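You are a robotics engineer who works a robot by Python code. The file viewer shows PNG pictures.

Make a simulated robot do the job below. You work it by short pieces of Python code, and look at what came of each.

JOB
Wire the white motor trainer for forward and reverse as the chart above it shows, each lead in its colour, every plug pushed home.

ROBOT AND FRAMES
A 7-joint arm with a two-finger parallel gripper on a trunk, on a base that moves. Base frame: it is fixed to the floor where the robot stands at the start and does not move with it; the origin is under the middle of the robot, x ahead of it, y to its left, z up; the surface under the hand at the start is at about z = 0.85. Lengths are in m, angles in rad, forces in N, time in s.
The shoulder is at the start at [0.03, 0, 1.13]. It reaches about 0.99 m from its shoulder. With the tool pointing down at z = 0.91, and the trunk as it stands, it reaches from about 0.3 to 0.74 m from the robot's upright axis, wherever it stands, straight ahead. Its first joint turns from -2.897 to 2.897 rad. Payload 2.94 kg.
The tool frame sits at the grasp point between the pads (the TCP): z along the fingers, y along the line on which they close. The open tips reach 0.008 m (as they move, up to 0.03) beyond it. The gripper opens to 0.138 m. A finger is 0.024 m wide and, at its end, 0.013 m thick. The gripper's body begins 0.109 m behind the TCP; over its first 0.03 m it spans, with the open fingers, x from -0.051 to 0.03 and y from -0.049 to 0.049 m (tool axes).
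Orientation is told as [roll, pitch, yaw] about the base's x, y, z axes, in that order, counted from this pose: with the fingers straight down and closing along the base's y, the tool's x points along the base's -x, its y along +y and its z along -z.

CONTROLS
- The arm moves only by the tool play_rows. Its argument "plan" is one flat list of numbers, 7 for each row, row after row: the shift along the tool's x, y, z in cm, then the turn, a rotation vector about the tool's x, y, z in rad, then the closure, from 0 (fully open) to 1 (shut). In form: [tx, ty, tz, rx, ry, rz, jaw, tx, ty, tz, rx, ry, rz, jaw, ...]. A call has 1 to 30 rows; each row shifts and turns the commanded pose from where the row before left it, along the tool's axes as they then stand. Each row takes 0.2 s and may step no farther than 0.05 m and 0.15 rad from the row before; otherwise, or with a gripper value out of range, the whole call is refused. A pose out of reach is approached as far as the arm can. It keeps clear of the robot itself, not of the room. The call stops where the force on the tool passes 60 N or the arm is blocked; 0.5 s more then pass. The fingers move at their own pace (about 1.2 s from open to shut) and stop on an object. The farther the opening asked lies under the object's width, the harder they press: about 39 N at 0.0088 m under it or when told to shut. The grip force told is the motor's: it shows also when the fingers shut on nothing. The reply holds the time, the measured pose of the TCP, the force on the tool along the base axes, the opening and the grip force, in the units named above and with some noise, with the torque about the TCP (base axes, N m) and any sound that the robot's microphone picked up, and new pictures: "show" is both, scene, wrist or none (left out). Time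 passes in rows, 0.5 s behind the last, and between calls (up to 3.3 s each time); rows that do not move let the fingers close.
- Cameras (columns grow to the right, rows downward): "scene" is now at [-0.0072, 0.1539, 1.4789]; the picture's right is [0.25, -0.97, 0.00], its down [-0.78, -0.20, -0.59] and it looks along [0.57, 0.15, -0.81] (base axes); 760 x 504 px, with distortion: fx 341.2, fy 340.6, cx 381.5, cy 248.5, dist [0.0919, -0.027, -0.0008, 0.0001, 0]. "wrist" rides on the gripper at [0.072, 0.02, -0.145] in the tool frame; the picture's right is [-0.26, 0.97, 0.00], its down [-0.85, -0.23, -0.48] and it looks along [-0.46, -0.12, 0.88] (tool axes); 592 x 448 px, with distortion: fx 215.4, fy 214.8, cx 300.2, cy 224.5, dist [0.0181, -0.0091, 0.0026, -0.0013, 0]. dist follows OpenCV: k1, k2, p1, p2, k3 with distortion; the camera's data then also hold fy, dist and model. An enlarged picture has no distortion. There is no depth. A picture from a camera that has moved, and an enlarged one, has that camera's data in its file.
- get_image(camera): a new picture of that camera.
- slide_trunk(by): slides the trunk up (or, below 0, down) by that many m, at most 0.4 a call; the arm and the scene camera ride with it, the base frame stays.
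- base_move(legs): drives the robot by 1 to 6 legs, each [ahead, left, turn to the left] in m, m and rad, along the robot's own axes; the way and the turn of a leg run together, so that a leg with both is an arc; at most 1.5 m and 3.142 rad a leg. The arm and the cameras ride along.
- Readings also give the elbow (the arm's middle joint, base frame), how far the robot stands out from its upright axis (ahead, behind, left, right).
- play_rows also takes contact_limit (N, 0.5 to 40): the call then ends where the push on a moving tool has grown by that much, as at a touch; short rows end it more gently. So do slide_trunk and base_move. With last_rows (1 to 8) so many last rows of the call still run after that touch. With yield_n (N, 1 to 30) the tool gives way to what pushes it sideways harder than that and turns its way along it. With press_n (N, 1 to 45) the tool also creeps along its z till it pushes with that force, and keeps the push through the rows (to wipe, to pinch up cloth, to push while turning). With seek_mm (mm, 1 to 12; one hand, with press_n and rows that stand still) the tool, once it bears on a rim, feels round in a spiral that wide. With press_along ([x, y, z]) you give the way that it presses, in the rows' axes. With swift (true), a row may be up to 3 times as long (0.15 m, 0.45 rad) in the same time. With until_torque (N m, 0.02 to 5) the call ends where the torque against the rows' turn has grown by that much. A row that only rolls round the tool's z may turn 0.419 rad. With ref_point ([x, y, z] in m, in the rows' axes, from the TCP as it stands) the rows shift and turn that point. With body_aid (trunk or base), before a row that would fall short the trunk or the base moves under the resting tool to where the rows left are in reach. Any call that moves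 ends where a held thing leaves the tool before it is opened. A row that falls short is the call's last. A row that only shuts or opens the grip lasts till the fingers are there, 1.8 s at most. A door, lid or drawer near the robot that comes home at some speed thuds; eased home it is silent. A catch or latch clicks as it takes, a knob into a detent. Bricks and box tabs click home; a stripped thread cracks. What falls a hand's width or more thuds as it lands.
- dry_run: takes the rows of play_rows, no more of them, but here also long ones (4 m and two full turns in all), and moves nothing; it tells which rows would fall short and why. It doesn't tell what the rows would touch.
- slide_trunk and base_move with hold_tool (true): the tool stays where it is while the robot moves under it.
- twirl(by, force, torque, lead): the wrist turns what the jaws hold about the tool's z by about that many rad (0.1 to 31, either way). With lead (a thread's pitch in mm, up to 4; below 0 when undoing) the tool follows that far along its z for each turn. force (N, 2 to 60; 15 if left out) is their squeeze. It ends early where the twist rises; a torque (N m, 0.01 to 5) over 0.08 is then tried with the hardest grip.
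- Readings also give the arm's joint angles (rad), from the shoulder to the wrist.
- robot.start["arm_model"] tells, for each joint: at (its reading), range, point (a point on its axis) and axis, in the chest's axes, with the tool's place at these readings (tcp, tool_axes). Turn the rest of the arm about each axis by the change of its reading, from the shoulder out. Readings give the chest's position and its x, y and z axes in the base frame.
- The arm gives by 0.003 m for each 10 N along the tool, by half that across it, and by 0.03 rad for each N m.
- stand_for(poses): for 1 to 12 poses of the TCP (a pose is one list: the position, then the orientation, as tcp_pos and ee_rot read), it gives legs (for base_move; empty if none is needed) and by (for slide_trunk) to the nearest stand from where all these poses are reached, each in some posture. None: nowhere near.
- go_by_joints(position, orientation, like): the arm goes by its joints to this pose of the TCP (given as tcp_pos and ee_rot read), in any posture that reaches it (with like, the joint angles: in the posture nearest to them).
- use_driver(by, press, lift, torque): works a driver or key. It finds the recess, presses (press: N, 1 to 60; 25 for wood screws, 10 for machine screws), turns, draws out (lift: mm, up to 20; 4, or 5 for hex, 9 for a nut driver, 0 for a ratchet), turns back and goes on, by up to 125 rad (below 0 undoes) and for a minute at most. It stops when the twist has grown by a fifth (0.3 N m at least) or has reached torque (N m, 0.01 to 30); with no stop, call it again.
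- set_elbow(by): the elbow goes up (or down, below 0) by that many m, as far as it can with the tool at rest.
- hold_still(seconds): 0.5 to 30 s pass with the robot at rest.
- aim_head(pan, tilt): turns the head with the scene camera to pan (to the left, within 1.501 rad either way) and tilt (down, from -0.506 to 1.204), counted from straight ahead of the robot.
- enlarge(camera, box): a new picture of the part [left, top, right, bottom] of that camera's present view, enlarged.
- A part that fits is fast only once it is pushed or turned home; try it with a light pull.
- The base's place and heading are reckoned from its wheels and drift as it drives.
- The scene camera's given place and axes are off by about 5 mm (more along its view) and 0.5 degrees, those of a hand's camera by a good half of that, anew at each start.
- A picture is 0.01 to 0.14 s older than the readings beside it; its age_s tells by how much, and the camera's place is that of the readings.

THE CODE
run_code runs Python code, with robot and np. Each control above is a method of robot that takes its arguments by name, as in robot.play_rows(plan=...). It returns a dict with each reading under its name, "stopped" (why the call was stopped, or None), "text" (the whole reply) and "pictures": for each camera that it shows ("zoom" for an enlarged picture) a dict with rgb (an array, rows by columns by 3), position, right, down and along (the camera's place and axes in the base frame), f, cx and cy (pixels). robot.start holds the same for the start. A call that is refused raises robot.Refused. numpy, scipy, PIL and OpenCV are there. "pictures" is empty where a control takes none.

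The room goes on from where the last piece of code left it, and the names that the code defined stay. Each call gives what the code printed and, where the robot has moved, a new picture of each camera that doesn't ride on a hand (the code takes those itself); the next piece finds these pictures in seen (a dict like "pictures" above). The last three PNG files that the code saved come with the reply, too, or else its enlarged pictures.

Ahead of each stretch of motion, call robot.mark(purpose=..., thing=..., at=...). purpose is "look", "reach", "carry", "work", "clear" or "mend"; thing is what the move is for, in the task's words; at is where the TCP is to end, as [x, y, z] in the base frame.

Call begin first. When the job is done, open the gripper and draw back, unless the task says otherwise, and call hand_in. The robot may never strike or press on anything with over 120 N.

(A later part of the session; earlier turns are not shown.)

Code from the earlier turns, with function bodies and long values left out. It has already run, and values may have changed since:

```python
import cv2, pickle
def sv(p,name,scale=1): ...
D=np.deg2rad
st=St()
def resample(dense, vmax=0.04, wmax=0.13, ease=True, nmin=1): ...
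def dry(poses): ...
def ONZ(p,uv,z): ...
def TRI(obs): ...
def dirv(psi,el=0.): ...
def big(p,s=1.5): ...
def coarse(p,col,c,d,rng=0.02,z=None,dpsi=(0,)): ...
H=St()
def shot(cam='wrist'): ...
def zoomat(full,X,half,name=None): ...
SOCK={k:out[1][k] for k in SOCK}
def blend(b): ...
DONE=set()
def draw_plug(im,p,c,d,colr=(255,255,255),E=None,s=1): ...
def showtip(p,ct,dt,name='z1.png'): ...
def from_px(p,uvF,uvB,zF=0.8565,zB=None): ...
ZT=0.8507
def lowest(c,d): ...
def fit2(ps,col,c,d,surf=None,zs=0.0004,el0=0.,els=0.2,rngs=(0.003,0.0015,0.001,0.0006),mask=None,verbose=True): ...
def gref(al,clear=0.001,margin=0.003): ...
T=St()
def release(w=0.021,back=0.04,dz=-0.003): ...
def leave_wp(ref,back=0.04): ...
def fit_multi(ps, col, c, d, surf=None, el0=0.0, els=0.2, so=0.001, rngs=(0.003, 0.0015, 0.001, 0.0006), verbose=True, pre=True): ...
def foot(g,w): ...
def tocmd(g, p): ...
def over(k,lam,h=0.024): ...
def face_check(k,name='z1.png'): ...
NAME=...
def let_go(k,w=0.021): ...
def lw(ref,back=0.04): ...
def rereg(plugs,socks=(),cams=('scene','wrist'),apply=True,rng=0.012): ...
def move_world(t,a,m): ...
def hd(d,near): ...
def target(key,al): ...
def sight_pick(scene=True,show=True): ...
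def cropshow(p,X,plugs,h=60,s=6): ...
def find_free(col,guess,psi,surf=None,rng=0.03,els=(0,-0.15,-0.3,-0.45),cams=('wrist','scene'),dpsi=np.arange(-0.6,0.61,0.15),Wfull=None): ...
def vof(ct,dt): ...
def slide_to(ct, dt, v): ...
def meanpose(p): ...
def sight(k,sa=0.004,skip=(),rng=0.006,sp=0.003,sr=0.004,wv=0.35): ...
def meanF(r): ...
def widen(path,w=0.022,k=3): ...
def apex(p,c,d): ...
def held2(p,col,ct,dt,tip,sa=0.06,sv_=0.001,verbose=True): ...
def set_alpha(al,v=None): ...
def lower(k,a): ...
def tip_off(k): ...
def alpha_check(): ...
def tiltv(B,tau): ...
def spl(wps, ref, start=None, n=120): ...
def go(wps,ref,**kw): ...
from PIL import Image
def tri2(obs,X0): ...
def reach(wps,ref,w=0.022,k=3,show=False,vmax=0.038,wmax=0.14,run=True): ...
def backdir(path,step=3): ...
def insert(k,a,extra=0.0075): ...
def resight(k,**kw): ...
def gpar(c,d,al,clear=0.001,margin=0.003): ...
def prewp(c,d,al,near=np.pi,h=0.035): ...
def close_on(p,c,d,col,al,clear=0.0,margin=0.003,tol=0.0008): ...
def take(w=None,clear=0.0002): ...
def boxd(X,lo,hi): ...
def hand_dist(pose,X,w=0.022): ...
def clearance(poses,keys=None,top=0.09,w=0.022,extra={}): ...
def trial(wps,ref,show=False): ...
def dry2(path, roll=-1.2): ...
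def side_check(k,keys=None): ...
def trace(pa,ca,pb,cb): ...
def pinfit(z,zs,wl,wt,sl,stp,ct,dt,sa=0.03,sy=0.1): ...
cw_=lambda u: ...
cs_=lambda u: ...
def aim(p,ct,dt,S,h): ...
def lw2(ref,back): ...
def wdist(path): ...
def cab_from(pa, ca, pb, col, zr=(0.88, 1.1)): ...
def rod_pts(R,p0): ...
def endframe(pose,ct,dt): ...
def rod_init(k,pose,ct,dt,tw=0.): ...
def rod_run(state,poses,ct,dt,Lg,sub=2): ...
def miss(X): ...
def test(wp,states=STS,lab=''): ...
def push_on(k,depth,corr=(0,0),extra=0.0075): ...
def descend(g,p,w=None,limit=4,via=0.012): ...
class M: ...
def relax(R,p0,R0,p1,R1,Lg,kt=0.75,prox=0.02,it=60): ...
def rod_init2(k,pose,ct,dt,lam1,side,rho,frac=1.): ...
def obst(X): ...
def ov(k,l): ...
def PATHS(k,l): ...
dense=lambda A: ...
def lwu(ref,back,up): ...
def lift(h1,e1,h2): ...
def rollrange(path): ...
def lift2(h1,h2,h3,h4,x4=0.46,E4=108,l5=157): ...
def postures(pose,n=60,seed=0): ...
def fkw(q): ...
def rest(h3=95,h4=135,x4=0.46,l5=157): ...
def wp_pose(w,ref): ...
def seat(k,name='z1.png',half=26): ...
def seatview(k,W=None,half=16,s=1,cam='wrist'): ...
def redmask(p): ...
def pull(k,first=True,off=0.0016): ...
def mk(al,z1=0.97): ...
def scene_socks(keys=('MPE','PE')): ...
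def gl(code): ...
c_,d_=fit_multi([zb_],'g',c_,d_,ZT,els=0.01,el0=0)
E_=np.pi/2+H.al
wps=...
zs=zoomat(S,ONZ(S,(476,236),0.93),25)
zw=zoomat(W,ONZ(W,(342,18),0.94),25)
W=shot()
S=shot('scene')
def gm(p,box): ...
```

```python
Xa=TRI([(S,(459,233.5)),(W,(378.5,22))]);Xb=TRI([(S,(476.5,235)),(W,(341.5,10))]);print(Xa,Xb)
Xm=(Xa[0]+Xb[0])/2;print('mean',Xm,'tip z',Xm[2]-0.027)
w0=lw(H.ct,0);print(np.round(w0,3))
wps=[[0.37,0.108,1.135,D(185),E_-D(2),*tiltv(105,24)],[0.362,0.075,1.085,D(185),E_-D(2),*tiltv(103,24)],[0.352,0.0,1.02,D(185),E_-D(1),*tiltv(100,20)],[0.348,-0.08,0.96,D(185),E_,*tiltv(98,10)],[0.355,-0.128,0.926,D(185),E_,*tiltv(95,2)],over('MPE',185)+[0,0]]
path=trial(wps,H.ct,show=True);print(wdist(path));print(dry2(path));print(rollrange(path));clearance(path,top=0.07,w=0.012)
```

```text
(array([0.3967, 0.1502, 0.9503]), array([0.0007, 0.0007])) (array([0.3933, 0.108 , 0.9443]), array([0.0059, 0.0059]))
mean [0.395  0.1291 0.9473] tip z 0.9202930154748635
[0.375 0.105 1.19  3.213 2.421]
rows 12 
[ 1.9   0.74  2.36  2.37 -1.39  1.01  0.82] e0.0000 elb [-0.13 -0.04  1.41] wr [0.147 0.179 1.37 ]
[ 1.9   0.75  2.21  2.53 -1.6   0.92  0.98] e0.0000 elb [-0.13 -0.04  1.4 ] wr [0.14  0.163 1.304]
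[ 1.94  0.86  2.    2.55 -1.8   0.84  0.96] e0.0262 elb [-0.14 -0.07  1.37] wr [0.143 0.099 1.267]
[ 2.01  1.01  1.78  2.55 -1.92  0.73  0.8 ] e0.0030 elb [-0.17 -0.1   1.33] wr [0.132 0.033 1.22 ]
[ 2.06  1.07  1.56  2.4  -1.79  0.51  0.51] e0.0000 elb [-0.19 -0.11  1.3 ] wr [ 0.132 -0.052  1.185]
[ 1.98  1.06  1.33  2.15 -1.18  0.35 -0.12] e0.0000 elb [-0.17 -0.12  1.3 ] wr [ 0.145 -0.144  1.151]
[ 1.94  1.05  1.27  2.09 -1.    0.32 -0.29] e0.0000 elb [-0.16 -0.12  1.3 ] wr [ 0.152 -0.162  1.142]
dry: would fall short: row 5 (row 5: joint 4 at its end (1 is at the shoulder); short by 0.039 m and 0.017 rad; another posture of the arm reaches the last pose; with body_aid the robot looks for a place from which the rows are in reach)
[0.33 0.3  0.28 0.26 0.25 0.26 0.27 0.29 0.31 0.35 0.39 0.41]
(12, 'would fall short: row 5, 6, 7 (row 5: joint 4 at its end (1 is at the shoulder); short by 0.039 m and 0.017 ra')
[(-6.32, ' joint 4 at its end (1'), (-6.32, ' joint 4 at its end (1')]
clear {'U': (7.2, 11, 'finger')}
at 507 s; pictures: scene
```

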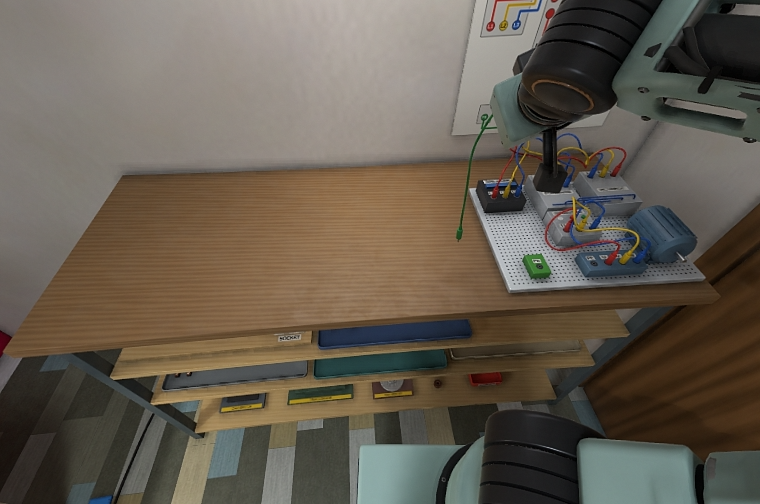

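```python
wps=[[0.382,0.122,1.128,D(190),E_-D(5),*tiltv(103,23)],[0.382,0.085,1.075,D(198),E_-D(7),*tiltv(100,22)],[0.372,0.005,1.015,D(198),E_-D(6),*tiltv(95,18)],[0.355,-0.075,0.958,D(191),E_-D(2),*tiltv(92,9)],[0.356,-0.126,0.926,D(186),E_,*tiltv(90,2)],over('MPE',185)+[0,0]]
path=resample(spl(wps,H.ct),vmax=0.023,wmax=0.12);print(len(path));dry(path);print(wdist(path));print(dry2(path));print(rollrange(path));clearance(path,top=0.07,w=0.012);backdir(path,2)
```

```text
20
dry: every row is in reach
[0.34 0.34 0.33 0.33 0.33 0.33 0.33 0.33 0.33 0.33 0.33 0.34 0.34 0.34 0.34 0.35 0.37 0.38 0.4  0.41]
(20, 'every row is in reach')
['>3.6', (3.01, ' joint 7 at its end (1')]
clear {'U': (7.2, 19, 'finger')}
[0.377 0.111 1.179] B 98 tilt 24 tool z [ 0.73 -0.22 -0.65]
[0.382 0.122 1.135] B 91 tilt 23 tool z [ 0.69 -0.19 -0.7 ]
[0.382 0.105 1.095] B 85 tilt 24 tool z [ 0.64 -0.14 -0.75]
[0.381 0.074 1.064] B 82 tilt 24 tool z [ 0.62 -0.11 -0.78]
[0.377 0.039 1.038] B 80 tilt 22 tool z [ 0.61 -0.09 -0.79]
[0.372 0.003 1.014] B 78 tilt 20 tool z [ 0.6  -0.06 -0.79]
[ 0.363 -0.031  0.989] B 78 tilt 16 tool z [ 0.62 -0.03 -0.78]
[ 0.356 -0.065  0.965] B 79 tilt 11 tool z [ 0.65  0.   -0.76]
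[ 0.355 -0.1    0.942] B 83 tilt 6 tool z [ 0.68  0.03 -0.74]
[ 0.359 -0.136  0.919] B 90 tilt 1 tool z [ 0.69  0.05 -0.72]
code121:4: RuntimeWarning: invalid value encountered in arccos
  b=-R@H.dt;print(np.round(p+R@H.ct,3),'B %.0f tilt %.0f'%(np.degrees(np.arctan2(b[1],b[0]))%360,np.degrees(np.arccos(b[2]))),'tool z',np.round(R[:,2],2))
[ 0.362 -0.144  0.914] B 19 tilt nan tool z [ 0.69  0.06 -0.72]
at 507 s; pictures: scene
```

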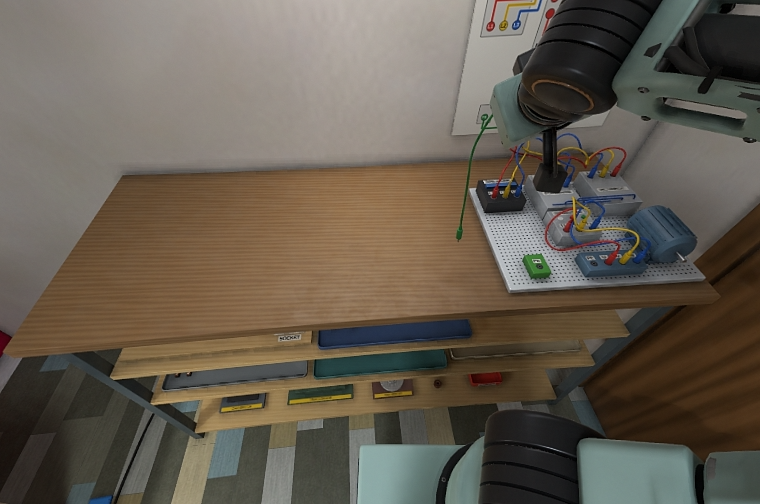

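```python
r=go(wps,H.ct,vmax=0.023,wmax=0.12)
ct_keep,dt_keep=H.ct.copy(),H.dt.copy()
a=sight('MPE',wv=0.1)
```

```text
rows 20
dry: every row is in reach
t 511.4 stop: None | p [0.34, -0.1453, 0.9461] rpy [-0.004, -0.757, 0.092] F [-0.6, -0.7, 0.1] M [-0.06, 0.03, 0.01] w 0.0119 gf 38.9 q [2.0, 1.36, 1.491, 2.093, -1.407, 0.641, -0.033]
   > joints allow a turn about the tool's z of: [5.236, -2.967]
   err [0.4 0.2 0.1] [-0.0036  0.0072  0.002 ]
reg [-0.4  -0.13 -0.27  0.09  0.12 -0.95] sd [0.81 0.77 0.52 3.85 3.71 1.29]
    {'MPE': [0.0, 0.0], 'PE': [-0.0, -0.0]}
held n 23 moved [ 0.45 -0.16 -0.76] tool c [ 5.7219 -0.2083 37.8921] alpha 43.8 dy -0.017 | axis over C1 6.6 face past C2 2.1
v grasp 5.8 now 6.6; sideways slip 0.31
tip-socket [-0.58 -1.23 10.02] tilt [ 0.012 -0.006  0.   ]
at 512 s; pictures: scene, z1.png, w.png
```

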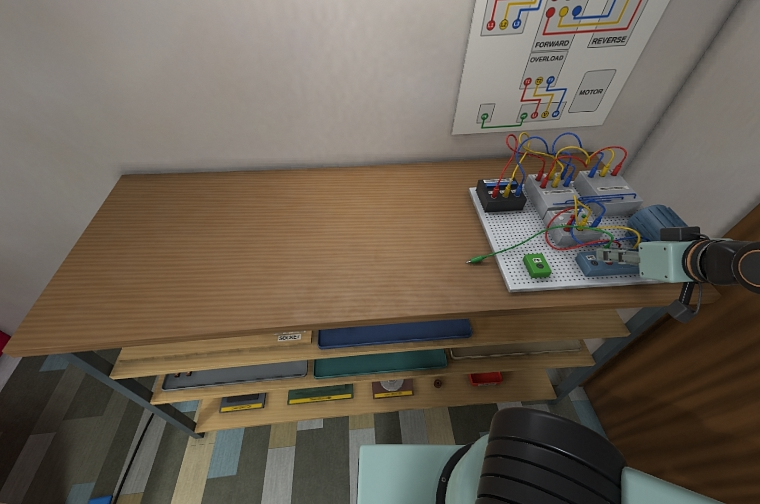

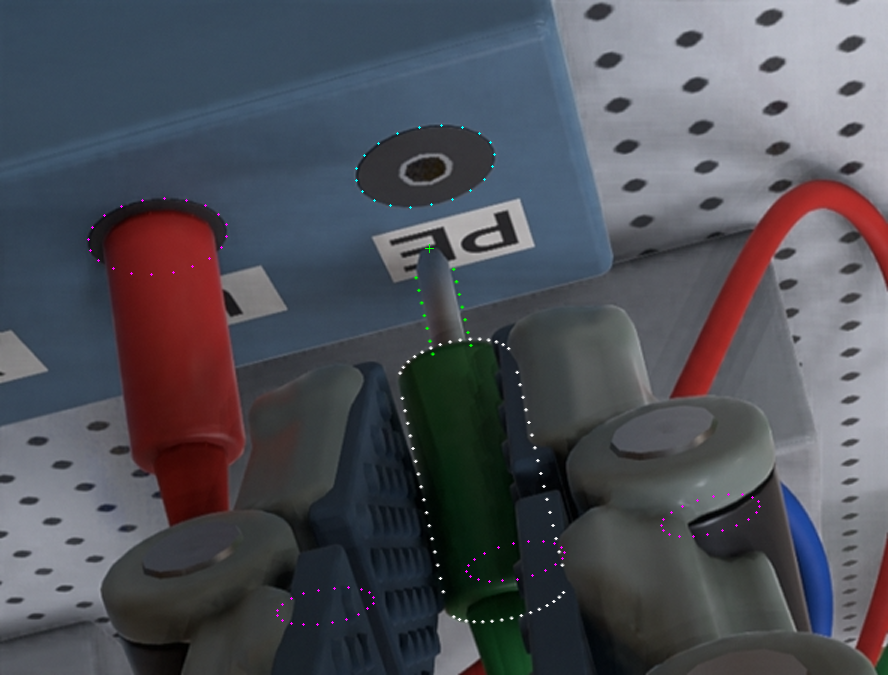

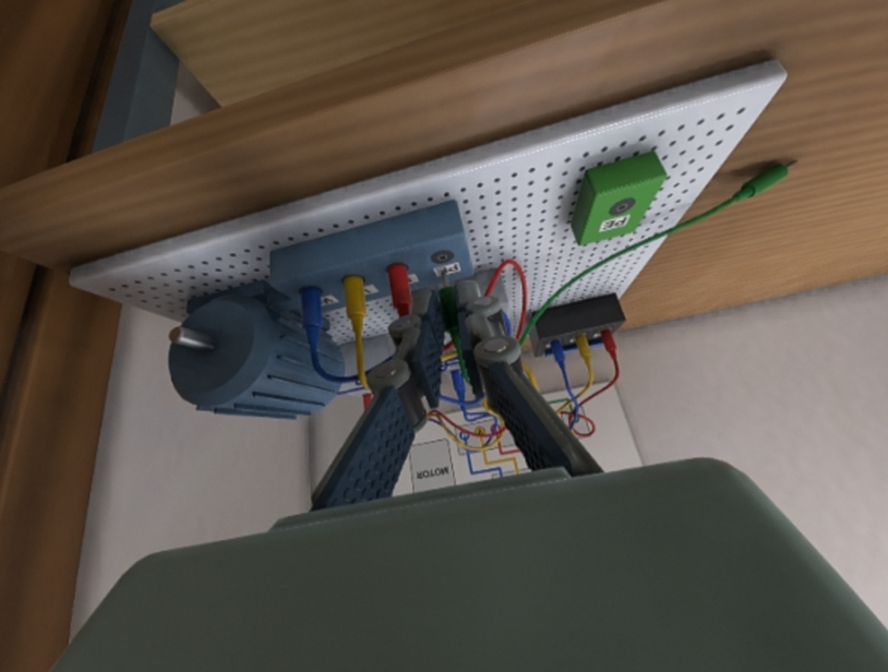

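```python
H.c2=(H.c2+ct_keep)/2;H.d2=(H.d2+dt_keep);H.d2/=np.linalg.norm(H.d2)
a=aim(H.z,H.c2,H.d2,SOCK['MPE'],0.002)
lower('MPE',a); a=resight('MPE'); side_check('MPE',keys=['PE'])
```

```text
tip-socket [-0.55 -0.98 10.09] tilt [ 0.01  -0.005  0.   ]
t 512.9 stop: None | p [0.3386, -0.1451, 0.9398] rpy [0.005, -0.767, 0.085] F [-0.7, 0.0, -0.7] M [0.0, -0.03, -0.01] w 0.0119 gf 39.0 q [2.005, 1.372, 1.477, 2.098, -1.415, 0.623, -0.037]
   > joints allow a turn about the tool's z of: [5.236, -2.967]
   err [-1.3 -0.1  1.1] [-0.006   0.0032  0.0012]
reg [-0.25  0.07 -1.03  0.1  -0.09  0.82] sd [0.8  0.76 0.5  3.85 3.74 1.23]
    {'MPE': [-0.0, -0.0], 'PE': [0.0, 0.0]}
tip-socket [-0.88  0.29  3.97] tilt [0.    0.001 0.   ]
v 0.005827530383619652
at 514 s; pictures: scene, z1.png, z2.png
```

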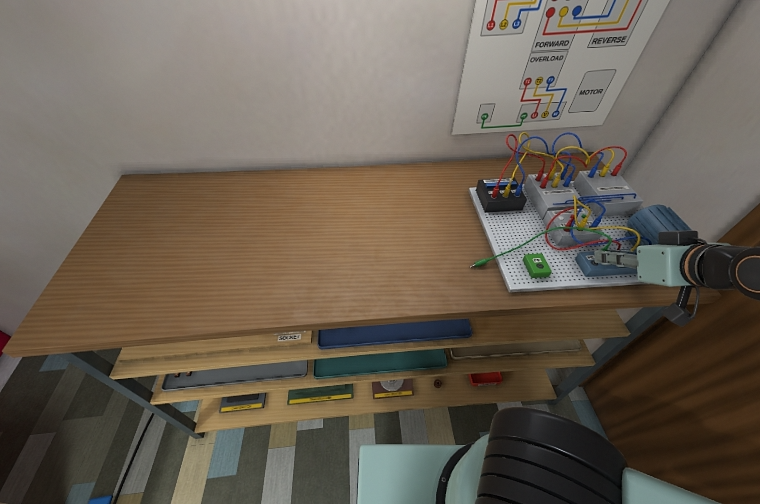

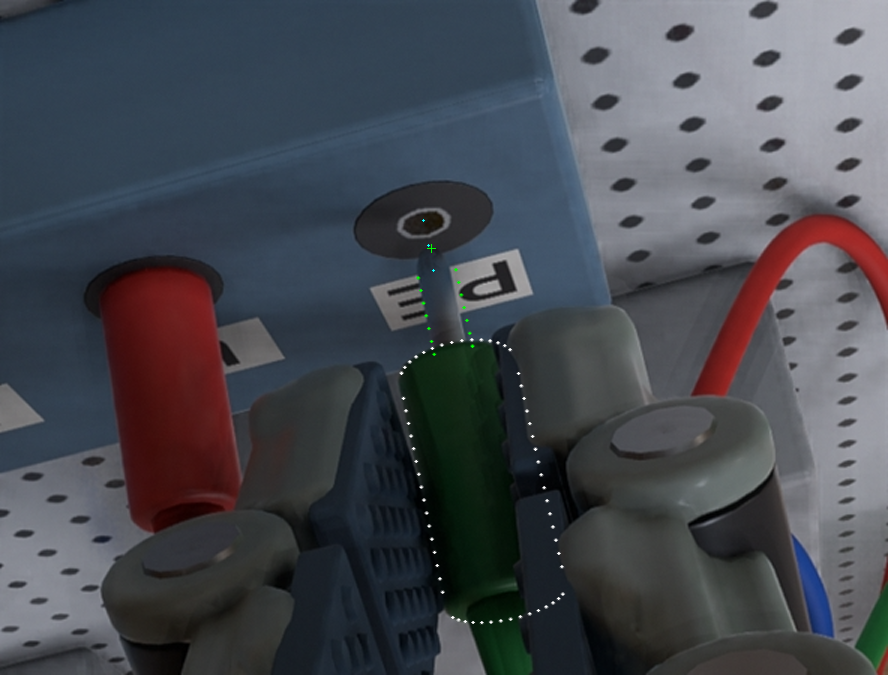

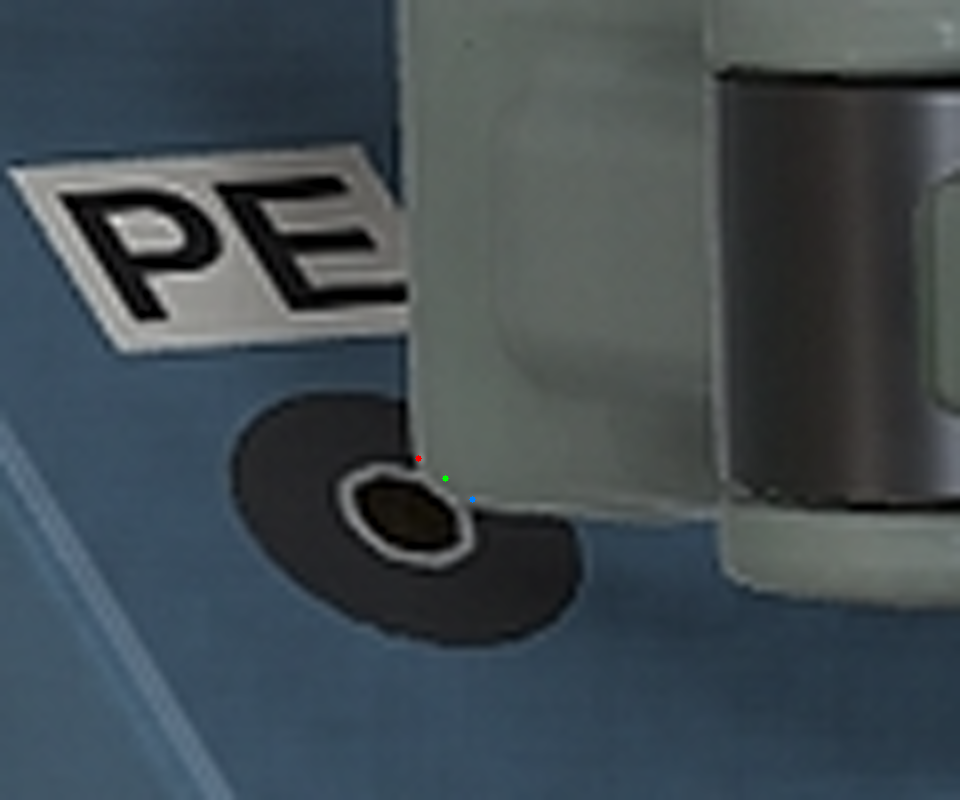

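```python
ok=insert('MPE',a);print(ok,H.snap,getattr(H,'e',None))
if H.snap:
    print(pull('MPE'))
    W=shot();z=zoomat(W,SOCK['MPE']+[0,0,0.003],50)
    Image.fromarray(np.hstack([seatview(k,W) for k in ('U','MPE')])).save('z2.png')
```

```text
t 515.9 stop: None | p [0.3384, -0.1447, 0.9312] rpy [0.004, -0.769, 0.087] F [0.1, 0.3, 2.7] M [0.07, -0.07, 0.04] w 0.0119 gf 39.1 q [2.0, 1.381, 1.456, 2.094, -1.431, 0.607, -0.037]
   > joints allow a turn about the tool's z of: [5.236, -2.967]
   err [-2.4  0.5  2.4] [-0.0066  0.0006  0.0025]
t 517.7 stop: None | p [0.3384, -0.145, 0.9204] rpy [0.003, -0.781, 0.088] F [-4.5, -0.3, 13.9] M [0.05, -0.21, 0.03] w 0.0119 gf 38.8 q [1.997, 1.389, 1.424, 2.098, -1.464, 0.576, -0.024]
   > joints allow a turn about the tool's z of: [5.411, -2.967]
   > heard: snap
   err [-3.3  0.2  7.1] [-0.0062 -0.0114  0.0028]
held n 22 moved [-0.27 -0.1   0.24] tool c [ 5.0862 -0.2736 38.9085] alpha 43.8 dy -0.006 | axis over C1 5.5 face past C2 2.4
face-socket [ 0.71  0.34 -0.32]
True True [ 0.7097  0.3437 -0.3179]
t 519.8 stop: None | p [0.3393, -0.1439, 0.9213] rpy [0.006, -0.762, 0.085] F [-1.8, 0.5, -5.8] M [0.02, 0.13, 0.02] w 0.0119 gf 39.0 q [1.99, 1.4, 1.435, 2.093, -1.471, 0.607, -0.019]
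   > mean force: [-1.33, -0.02, -3.41]
   > joints allow a turn about the tool's z of: [5.236, -2.967]
   err [-2.4  1.3 -0.2] [-0.0057  0.0077  0.0019]
held n 23 moved [ 0.1   0.02 -0.31] tool c [ 5.4559 -0.1513 38.3615] alpha 43.9 dy -0.004 | axis over C1 6.1 face past C2 2.2
face-socket [0.09 0.32 0.07]
(np.True_, array([-1.33, -0.02, -3.41]))
at 522 s; pictures: scene, z1.png, z2.png
```

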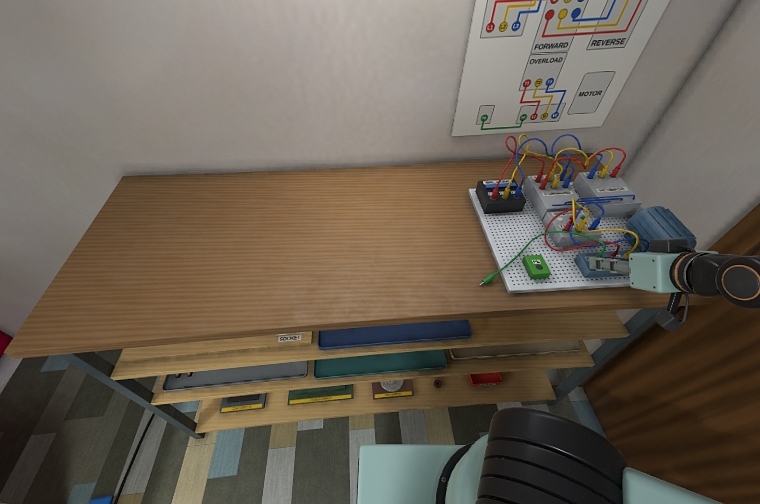

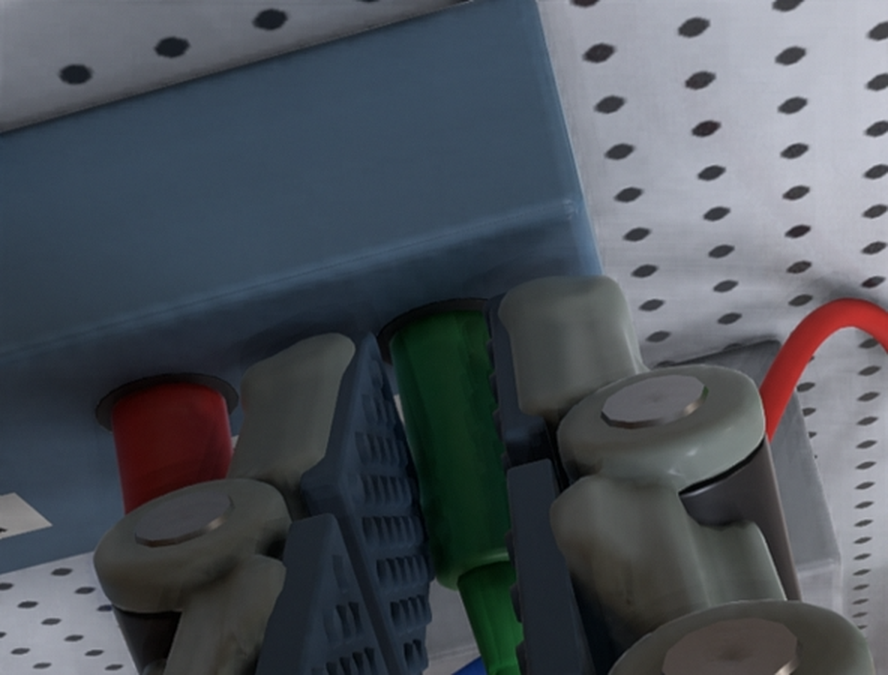

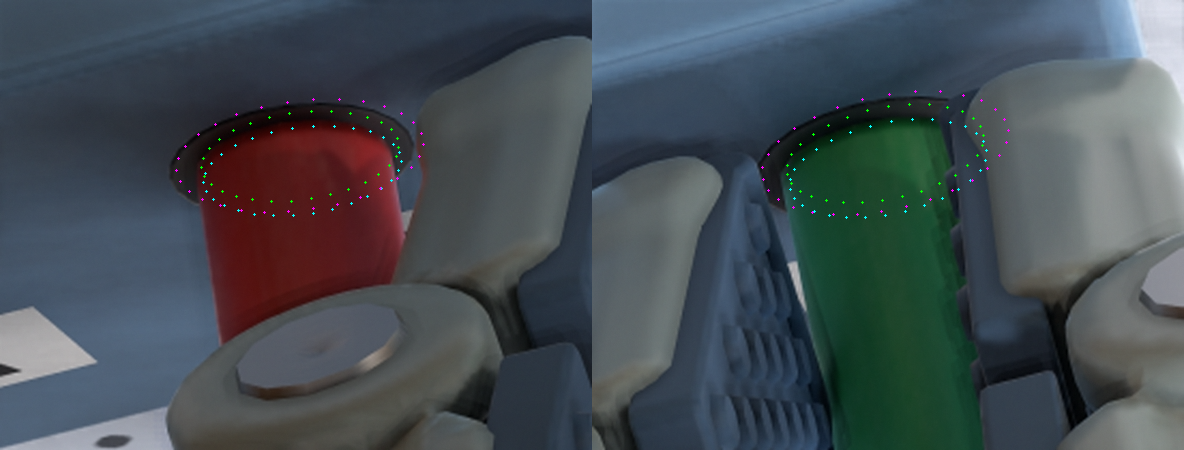

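```python
robot.mark(purpose='clear',thing='plug in '+NAME['MPE'],at=list(st.cp-st.cR[:,2]*0.04));DONE.add('MPE')
release(0.0175,dz=-0.0022);blend(0.4)
W=shot();H.W=W
Image.fromarray(np.hstack([seatview(k,W) for k in ('U','MPE')])).save('z2.png')
S=shot('scene');zs=zoomat(S,np.array([0.35,0.03,0.87]),80);sv(zs,'z1.png',1.5);sv(W,'w.png',2)
```

```text
at 524 s; pictures: scene, z2.png, z1.png, w.png
```

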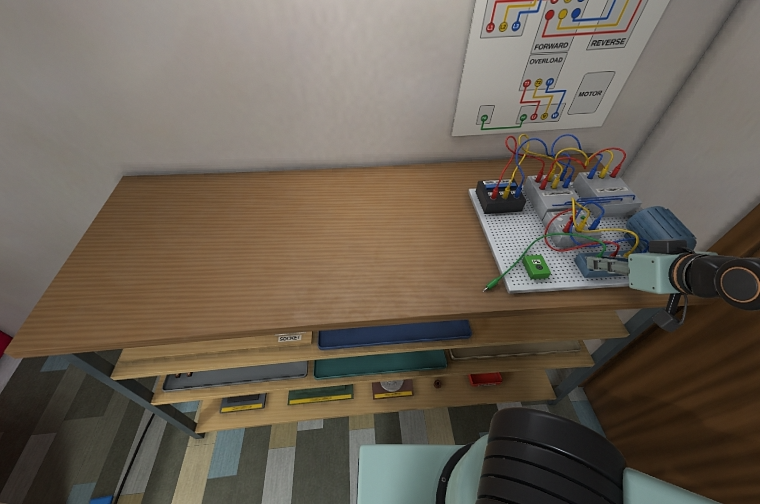

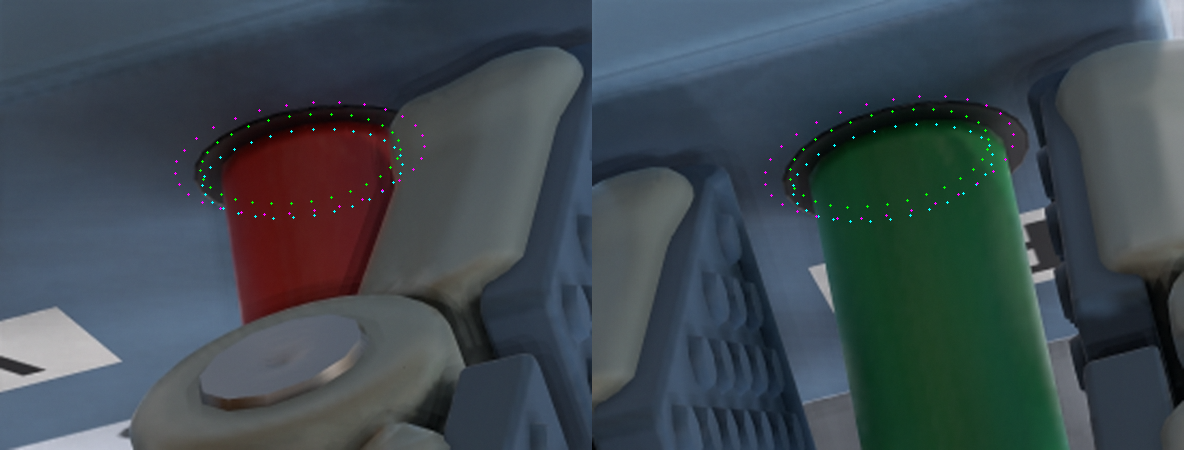

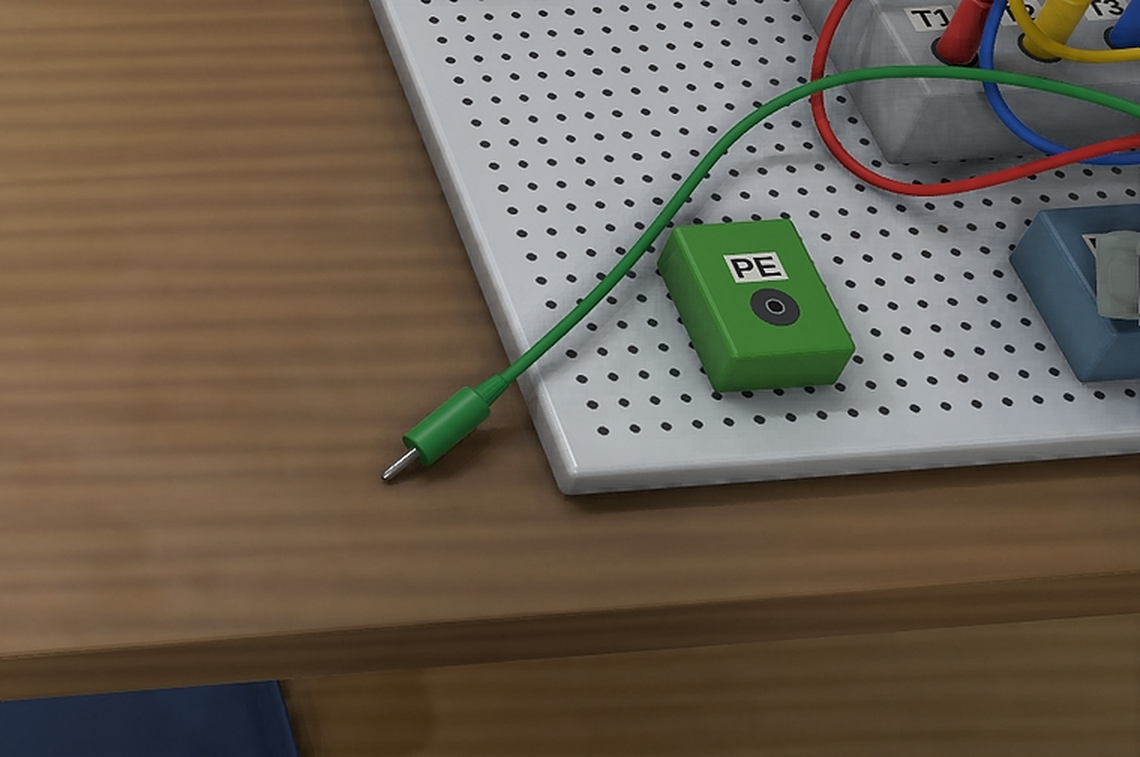

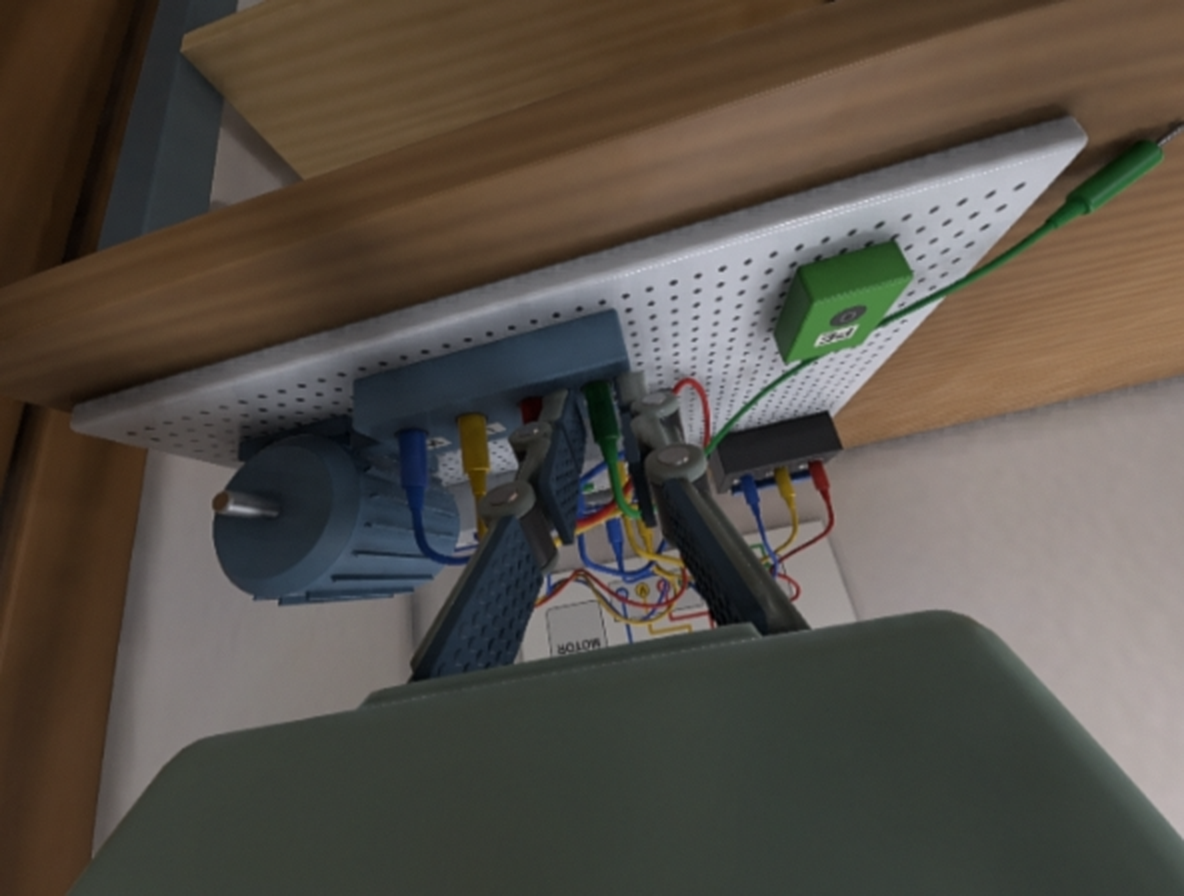

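```python
S=shot('scene');W=shot();g0=ONZ(S,(491,285),ZT+0.01);print(g0)
c_,d_=find_free('g',(g0[0]-0.006,g0[1]+0.008),D(130),cams=('scene','wrist'),rng=0.015,els=(-0.1,-0.2,-0.3),Wfull=W,dpsi=np.arange(-0.3,0.31,0.1))
print(c_,d_)
cor=ONZ(S,(510,290),0.8627);print('corner',cor)
```

```text
[0.3267 0.0756 0.8607]
scene coarse 0.29 [0.3108 0.0763 0.8566] [-0.4754  0.8741 -0.0998]
wrist out of view
Traceback (most recent call last):
  File "code298", line 2, in <module>
    c_,d_=find_free('g',(g0[0]-0.006,g0[1]+0.008),D(130),cams=('scene','wrist'),rng=0.015,els=(-0.1,-0.2,-0.3),Wfull=W,dpsi=np.arange(-0.3,0.31,0.1))
          ~~~~~~~~~^^^^^^^^^^^^^^^^^^^^^^^^^^^^^^^^^^^^^^^^^^^^^^^^^^^^^^^^^^^^^^^^^^^^^^^^^^^^^^^^^^^^^^^^^^^^^^^^^^^^^^^^^^^^^^^^^^^^^^^^^^^^^^^^^^
  File "code59", line 21, in find_free
    c,d=fit_multi(ps,col,best[1],best[2],surf,els=0.5);c,d=fit_multi(ps,col,c,d,surf,els=0.5)
                         ~~~~^^^
TypeError: 'NoneType' object is not subscriptable
at 528 s; pictures: 1617_zoom.png
```

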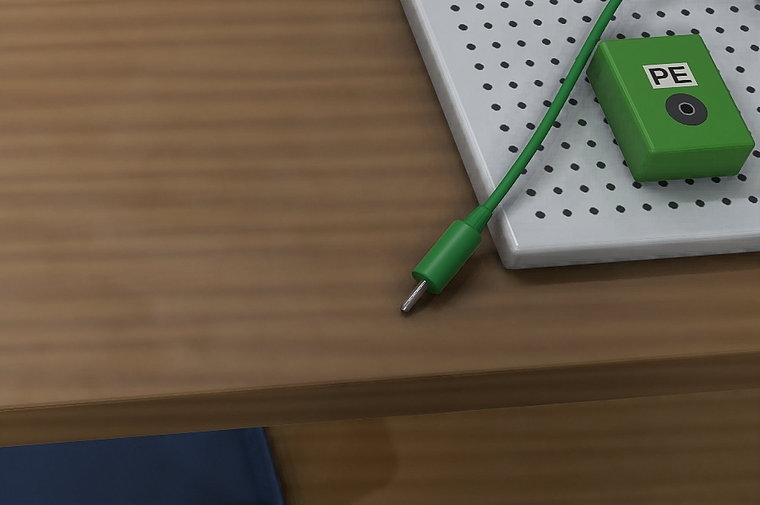

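```python
S=shot('scene');zs=zoomat(S,np.array([0.32,0.03,0.86]),60);sv(zs,'z1.png',1.5)
```

```text
at 530 s; pictures: z1.png
```

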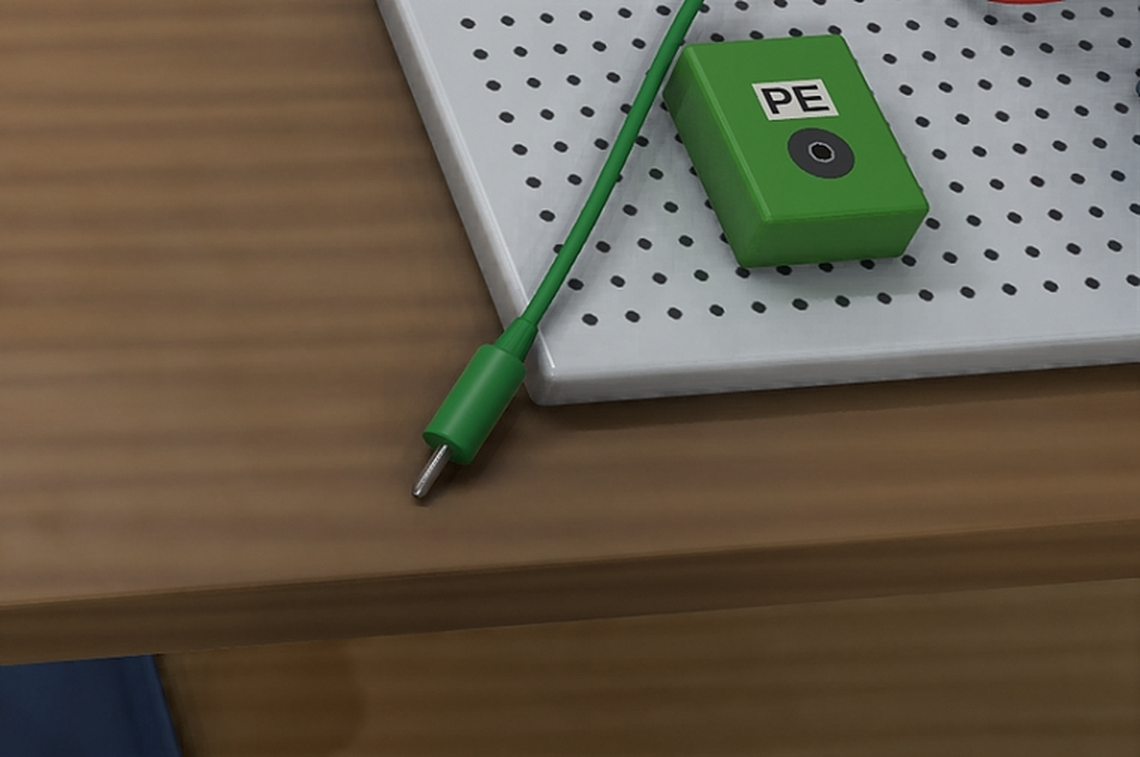

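```python
zs_old=zs
S=shot('scene');zs=zoomat(S,np.array([0.32,0.03,0.86]),60)
print('change',np.abs(zs['rgb'].astype(float)-zs_old['rgb'])[200:340,260:370].mean())
f_=lambda u,v:((u+0.5)/1.5-0.5,(v+0.5)/1.5-0.5)
tip=ONZ(zs,f_(419,494),ZT+0.002);face=ONZ(zs,f_(448,445),ZT+0.0065);print(tip,face)
COR=ONZ(zs,f_(541,405),ZT);e1=ONZ(zs,f_(1100,367),ZT);e2=ONZ(zs,f_(400,65),ZT);print('corner',COR,e1,e2, 'top corner',ONZ(zs,f_(548,374),0.8627))
print('table edge',ONZ(zs,f_(400,575),ZT),ONZ(zs,f_(900,538),ZT))
psi=np.arctan2(*(tip-face)[[1,0]]);print(np.degrees(psi))
for el in (-0.15,-0.3):
    d=dirv(psi,el);c=face.copy();c[2]=0;c[2]=ZT-lowest(c,d)
    c2,d2,sc=coarse(zs,'g',c,d,0.006,c[2],np.arange(-0.2,0.21,0.05));c3,d3=fit_multi([zs],'g',c2,d2,ZT,els=0.1,el0=el);print(sc)
im=draw_plug(big(zs,1.5),zs,c3,d3,s=1.5);sv(im,'z1.png')
```

```text
change 0.8035064935064935
[0.2861 0.072  0.8527] [0.2962 0.0643 0.8572]
corner [0.3112 0.0377 0.8507] [ 0.3213 -0.0953  0.8507] [0.4132 0.048  0.8507] top corner [0.3117 0.0393 0.8627]
table edge [0.2664 0.0801 0.8507] [ 0.2754 -0.034   0.8507]
142.6795529173691
plug [0.2954 0.0649 0.8564] psi 140.7 el -16.1 low 0.8507 [(48, 0.14)] off [[0.0, 0.0, 0.4]]
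0.8433797
plug [0.2955 0.0649 0.8563] psi 140.6 el -17.5 low 0.8507 [(48, 0.15)] off [[-0.0, 0.0, 0.2]]
0.8534477
at 530 s; pictures: z1.png
```

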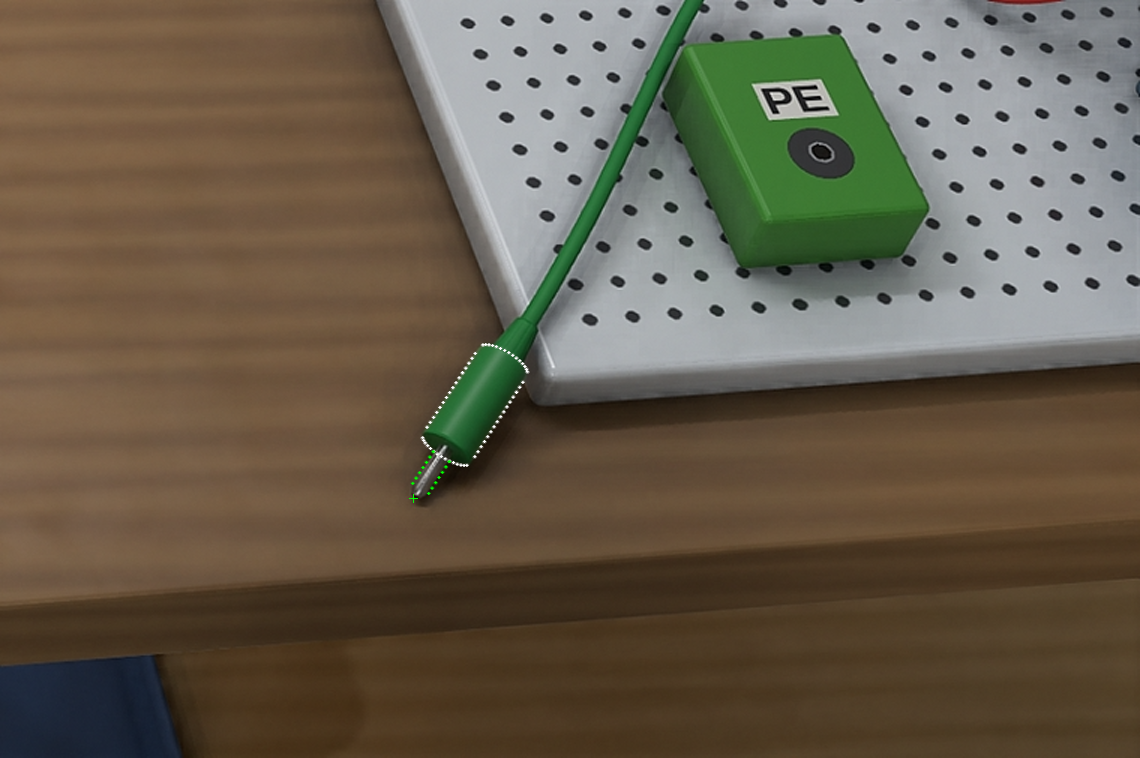

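```python
T.c,T.d=c3.copy(),d3.copy();T.col='g';T.surf=ZT;T.flat=False;T.views=[];T.yaw=0;T.roll=0;T.al=D(41)
ref=gref(T.al,0.0005);pw=prewp(T.c,T.d,T.al,near=D(140),h=0.035);print(np.round(pw,3))
wps=[lwu(ref,0.035,0.0),[0.318,-0.085,0.935,D(171),D(112)],[0.304,0.01,0.925,D(151),D(79)],pw]
path=trial(wps,ref,show=True);print(wdist(path));print(dry2(path));print(rollrange(path));clearance(path[1:],top=0.07,w=0.02)
g=gpar(T.c,T.d,T.al,0.0005);dry(path+[g])
ex=(e1-COR)/np.linalg.norm(e1-COR);ey=(e2-COR)/np.linalg.norm(e2-COR)
BE=np.array([COR+[0,0,0.012]+e_*s_ for e_ in (ex,ey) for s_ in np.arange(0,0.06,0.002)])
print('board edge gap mm',np.round(hand_dist(g,BE,0.02).min(1)*1e3,1))
```

```text
[ 0.295  0.065  0.892  2.454  1.021  0.    -0.   ]
rows 13 
[ 2.01  1.26  1.38  2.11 -1.31  0.48 -0.11] e0.0000 elb [-0.2  -0.14  1.24] wr [ 0.139 -0.164  1.13 ]
[ 1.97  0.88  1.37  2.21 -1.13  0.45  0.09] e0.0000 elb [-0.16 -0.09  1.35] wr [ 0.154 -0.114  1.191]
[ 1.72  0.6   1.26  2.17 -0.84  0.56  0.22] e0.0000 elb [-0.08 -0.03  1.42] wr [ 0.214 -0.063  1.228]
[ 1.37  0.51  1.03  2.04 -0.6   0.79  0.3 ] e0.0000 elb [-0.01  0.    1.44] wr [ 0.279 -0.031  1.242]
[ 1.07  0.56  0.8   1.86 -0.44  1.04  0.4 ] e0.0000 elb [0.05 0.01 1.42] wr [ 0.343 -0.02   1.236]
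[ 0.87  0.69  0.63  1.69 -0.29  1.24  0.45] e0.0000 elb [0.1  0.   1.39] wr [ 0.395 -0.028  1.202]
[ 0.75  0.81  0.5   1.58 -0.16  1.35  0.46] e0.0000 elb [ 0.14 -0.    1.36] wr [ 0.424 -0.041  1.155]
[ 0.7   0.79  0.41  1.58 -0.11  1.35  0.41] e0.0000 elb [0.14 0.01 1.36] wr [ 0.424 -0.041  1.155]
dry: every row is in reach
[0.41 0.39 0.38 0.38 0.39 0.41 0.43 0.46 0.48 0.51 0.53 0.55 0.56]
(13, 'every row is in reach')
['>3.6', '>3.6']
clear {'MPE': (20.4, 0, 'finger')}
dry: every row is in reach
board edge gap mm [  3.5 106.6 197.6 147.5]
at 530 s; pictures: scene
```

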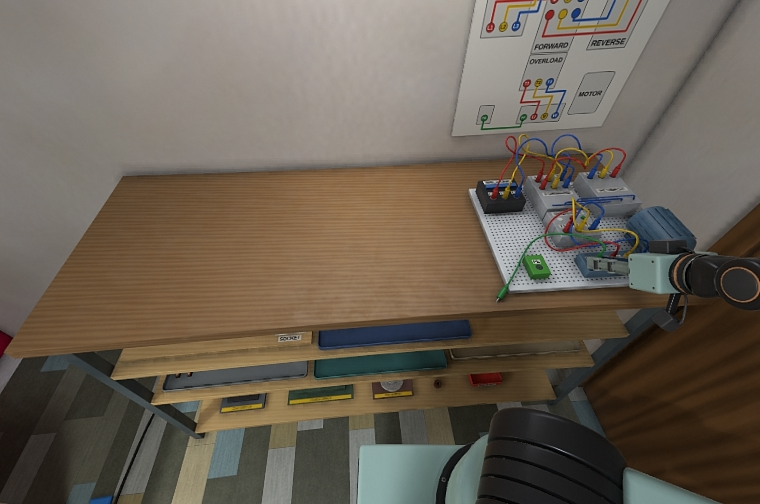

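```python
robot.mark(purpose='reach',thing='free plug of the green lead',at=list(g[0]))
r=reach(wps,ref,w=0.020)
sight_pick()
```

```text
rows 13
dry: every row is in reach
t 533.5 stop: None | p [0.3153, 0.0491, 0.9213] rpy [0.0, 0.552, -0.688] F [0.6, 0.3, 0.7] M [-0.03, -0.01, -0.01] w 0.0197 gf 0.1 q [1.121, 1.162, 1.194, 1.566, -0.686, 1.564, 0.894]
   > joints allow a turn about the tool's z of: [3.491, -4.189]
   err [ 0.9 -0.3 -1.7] [ 0.0017  0.002  -0.0003]
coarse [ 1.5 -0.2  0. ] 0.88
plug [0.2963 0.0648 0.8564] psi 140.6 el -18.8 low 0.8508 [(48, 0.13), (48, 0.2)] off [[-0.6, 0.1, -0.2], [0.6, -0.1, 1.5]]
at 534 s; pictures: scene, z1.png, w.png
```

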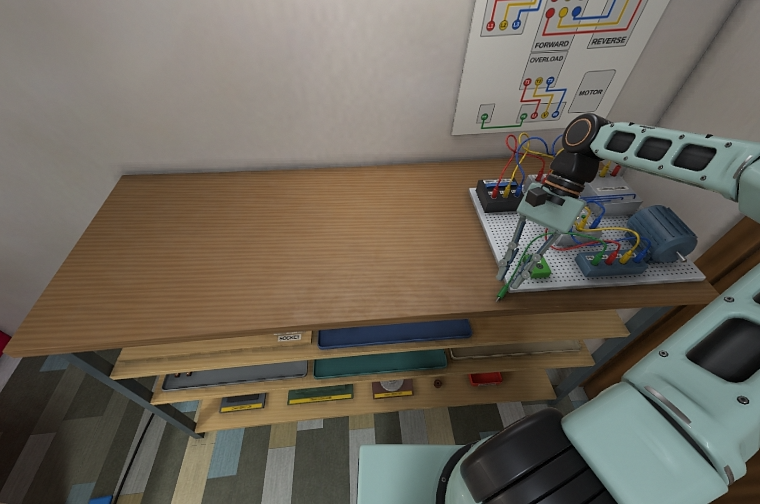

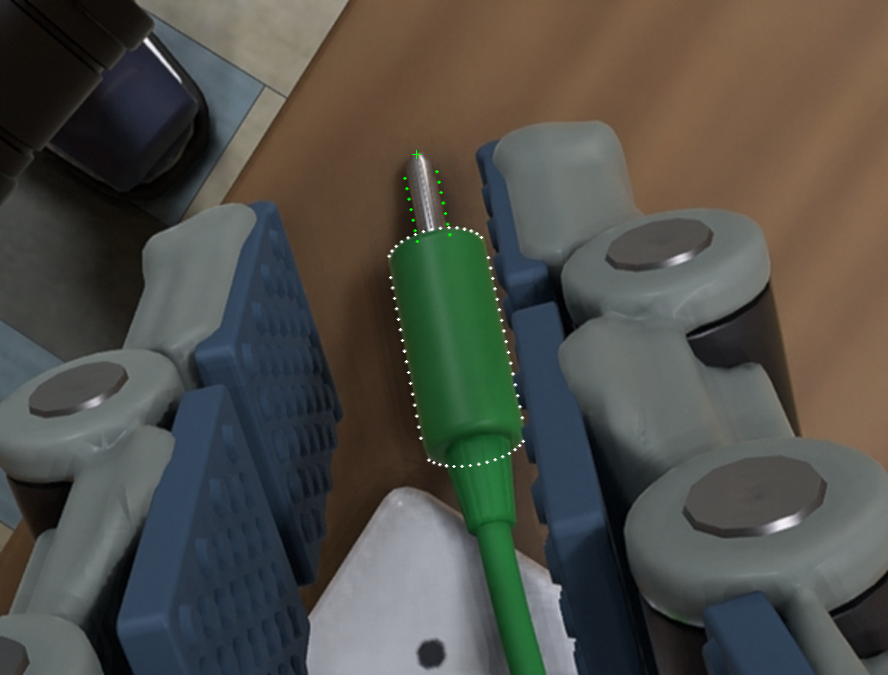

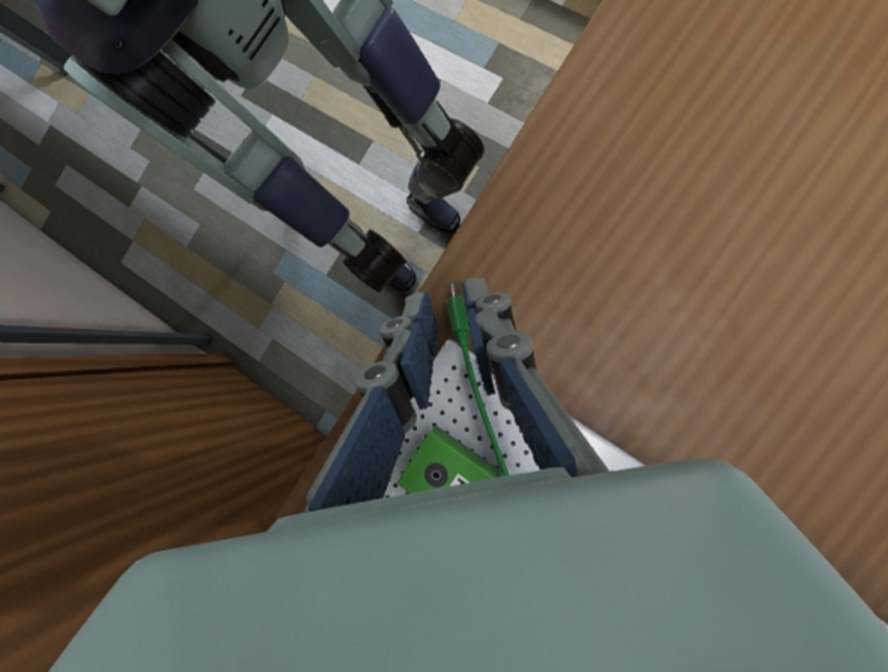

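```python
T.c1=T.c1-np.array([0,0,0.0005])
T.g=gpar(T.c1,T.d1,T.al,0.0005)
ok=take(clear=0.0005);print(ok)
if ok: alpha_check()
```

```text
t 535.6 stop: None | p [0.3136, 0.0479, 0.8878] rpy [0.0, 0.524, -0.685] F [-0.3, 0.0, 0.4] M [-0.02, -0.01, 0.03] w 0.0197 gf 0.0 q [1.121, 1.185, 1.148, 1.607, -0.73, 1.477, 0.892]
   > joints allow a turn about the tool's z of: [3.491, -4.189]
   err [ 0.5 -1.8 -1. ] [-0.0014  0.0027  0.0018]
plug [0.2962 0.0631 0.8575] psi 141.1 el -18.8 low 0.8519 [(48, 0.59)]
tool c [ 3.8813  1.2818 39.2654] alpha 41.2 dy -0.005 | axis over C1 5.2 face past C2 2.4
trim [ 1.4  0.6 -0.1]
t 536.5 stop: None | p [0.3135, 0.0485, 0.891] rpy [0.0, 0.524, -0.685] F [0.4, -0.8, 0.4] M [-0.02, -0.02, 0.0] w 0.0118 gf 38.9 q [1.119, 1.183, 1.148, 1.604, -0.728, 1.48, 0.892]
   > joints allow a turn about the tool's z of: [3.491, -4.189]
   err [-1.  -1.8  2.3] [-0.0014  0.0027  0.0018]
held n 24 moved [ 0.55 -0.61 -2.18] tool c [ 5.0853 -0.6137 37.3522] alpha 41.2 dy -0.054 | axis over C1 7.3 face past C2 1.8
held n 24 moved [ 0.24  0.1  -0.59] tool c [ 5.3204 -0.5112 36.7628] alpha 41.3 dy -0.054 | axis over C1 7.9 face past C2 1.5
v by size 7.9 by height 2.9 -> 4.1
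True
apex 14.3 grad 0.98 alpha 41.3 -> 43.1
at 537 s; pictures: scene, z1.png
```

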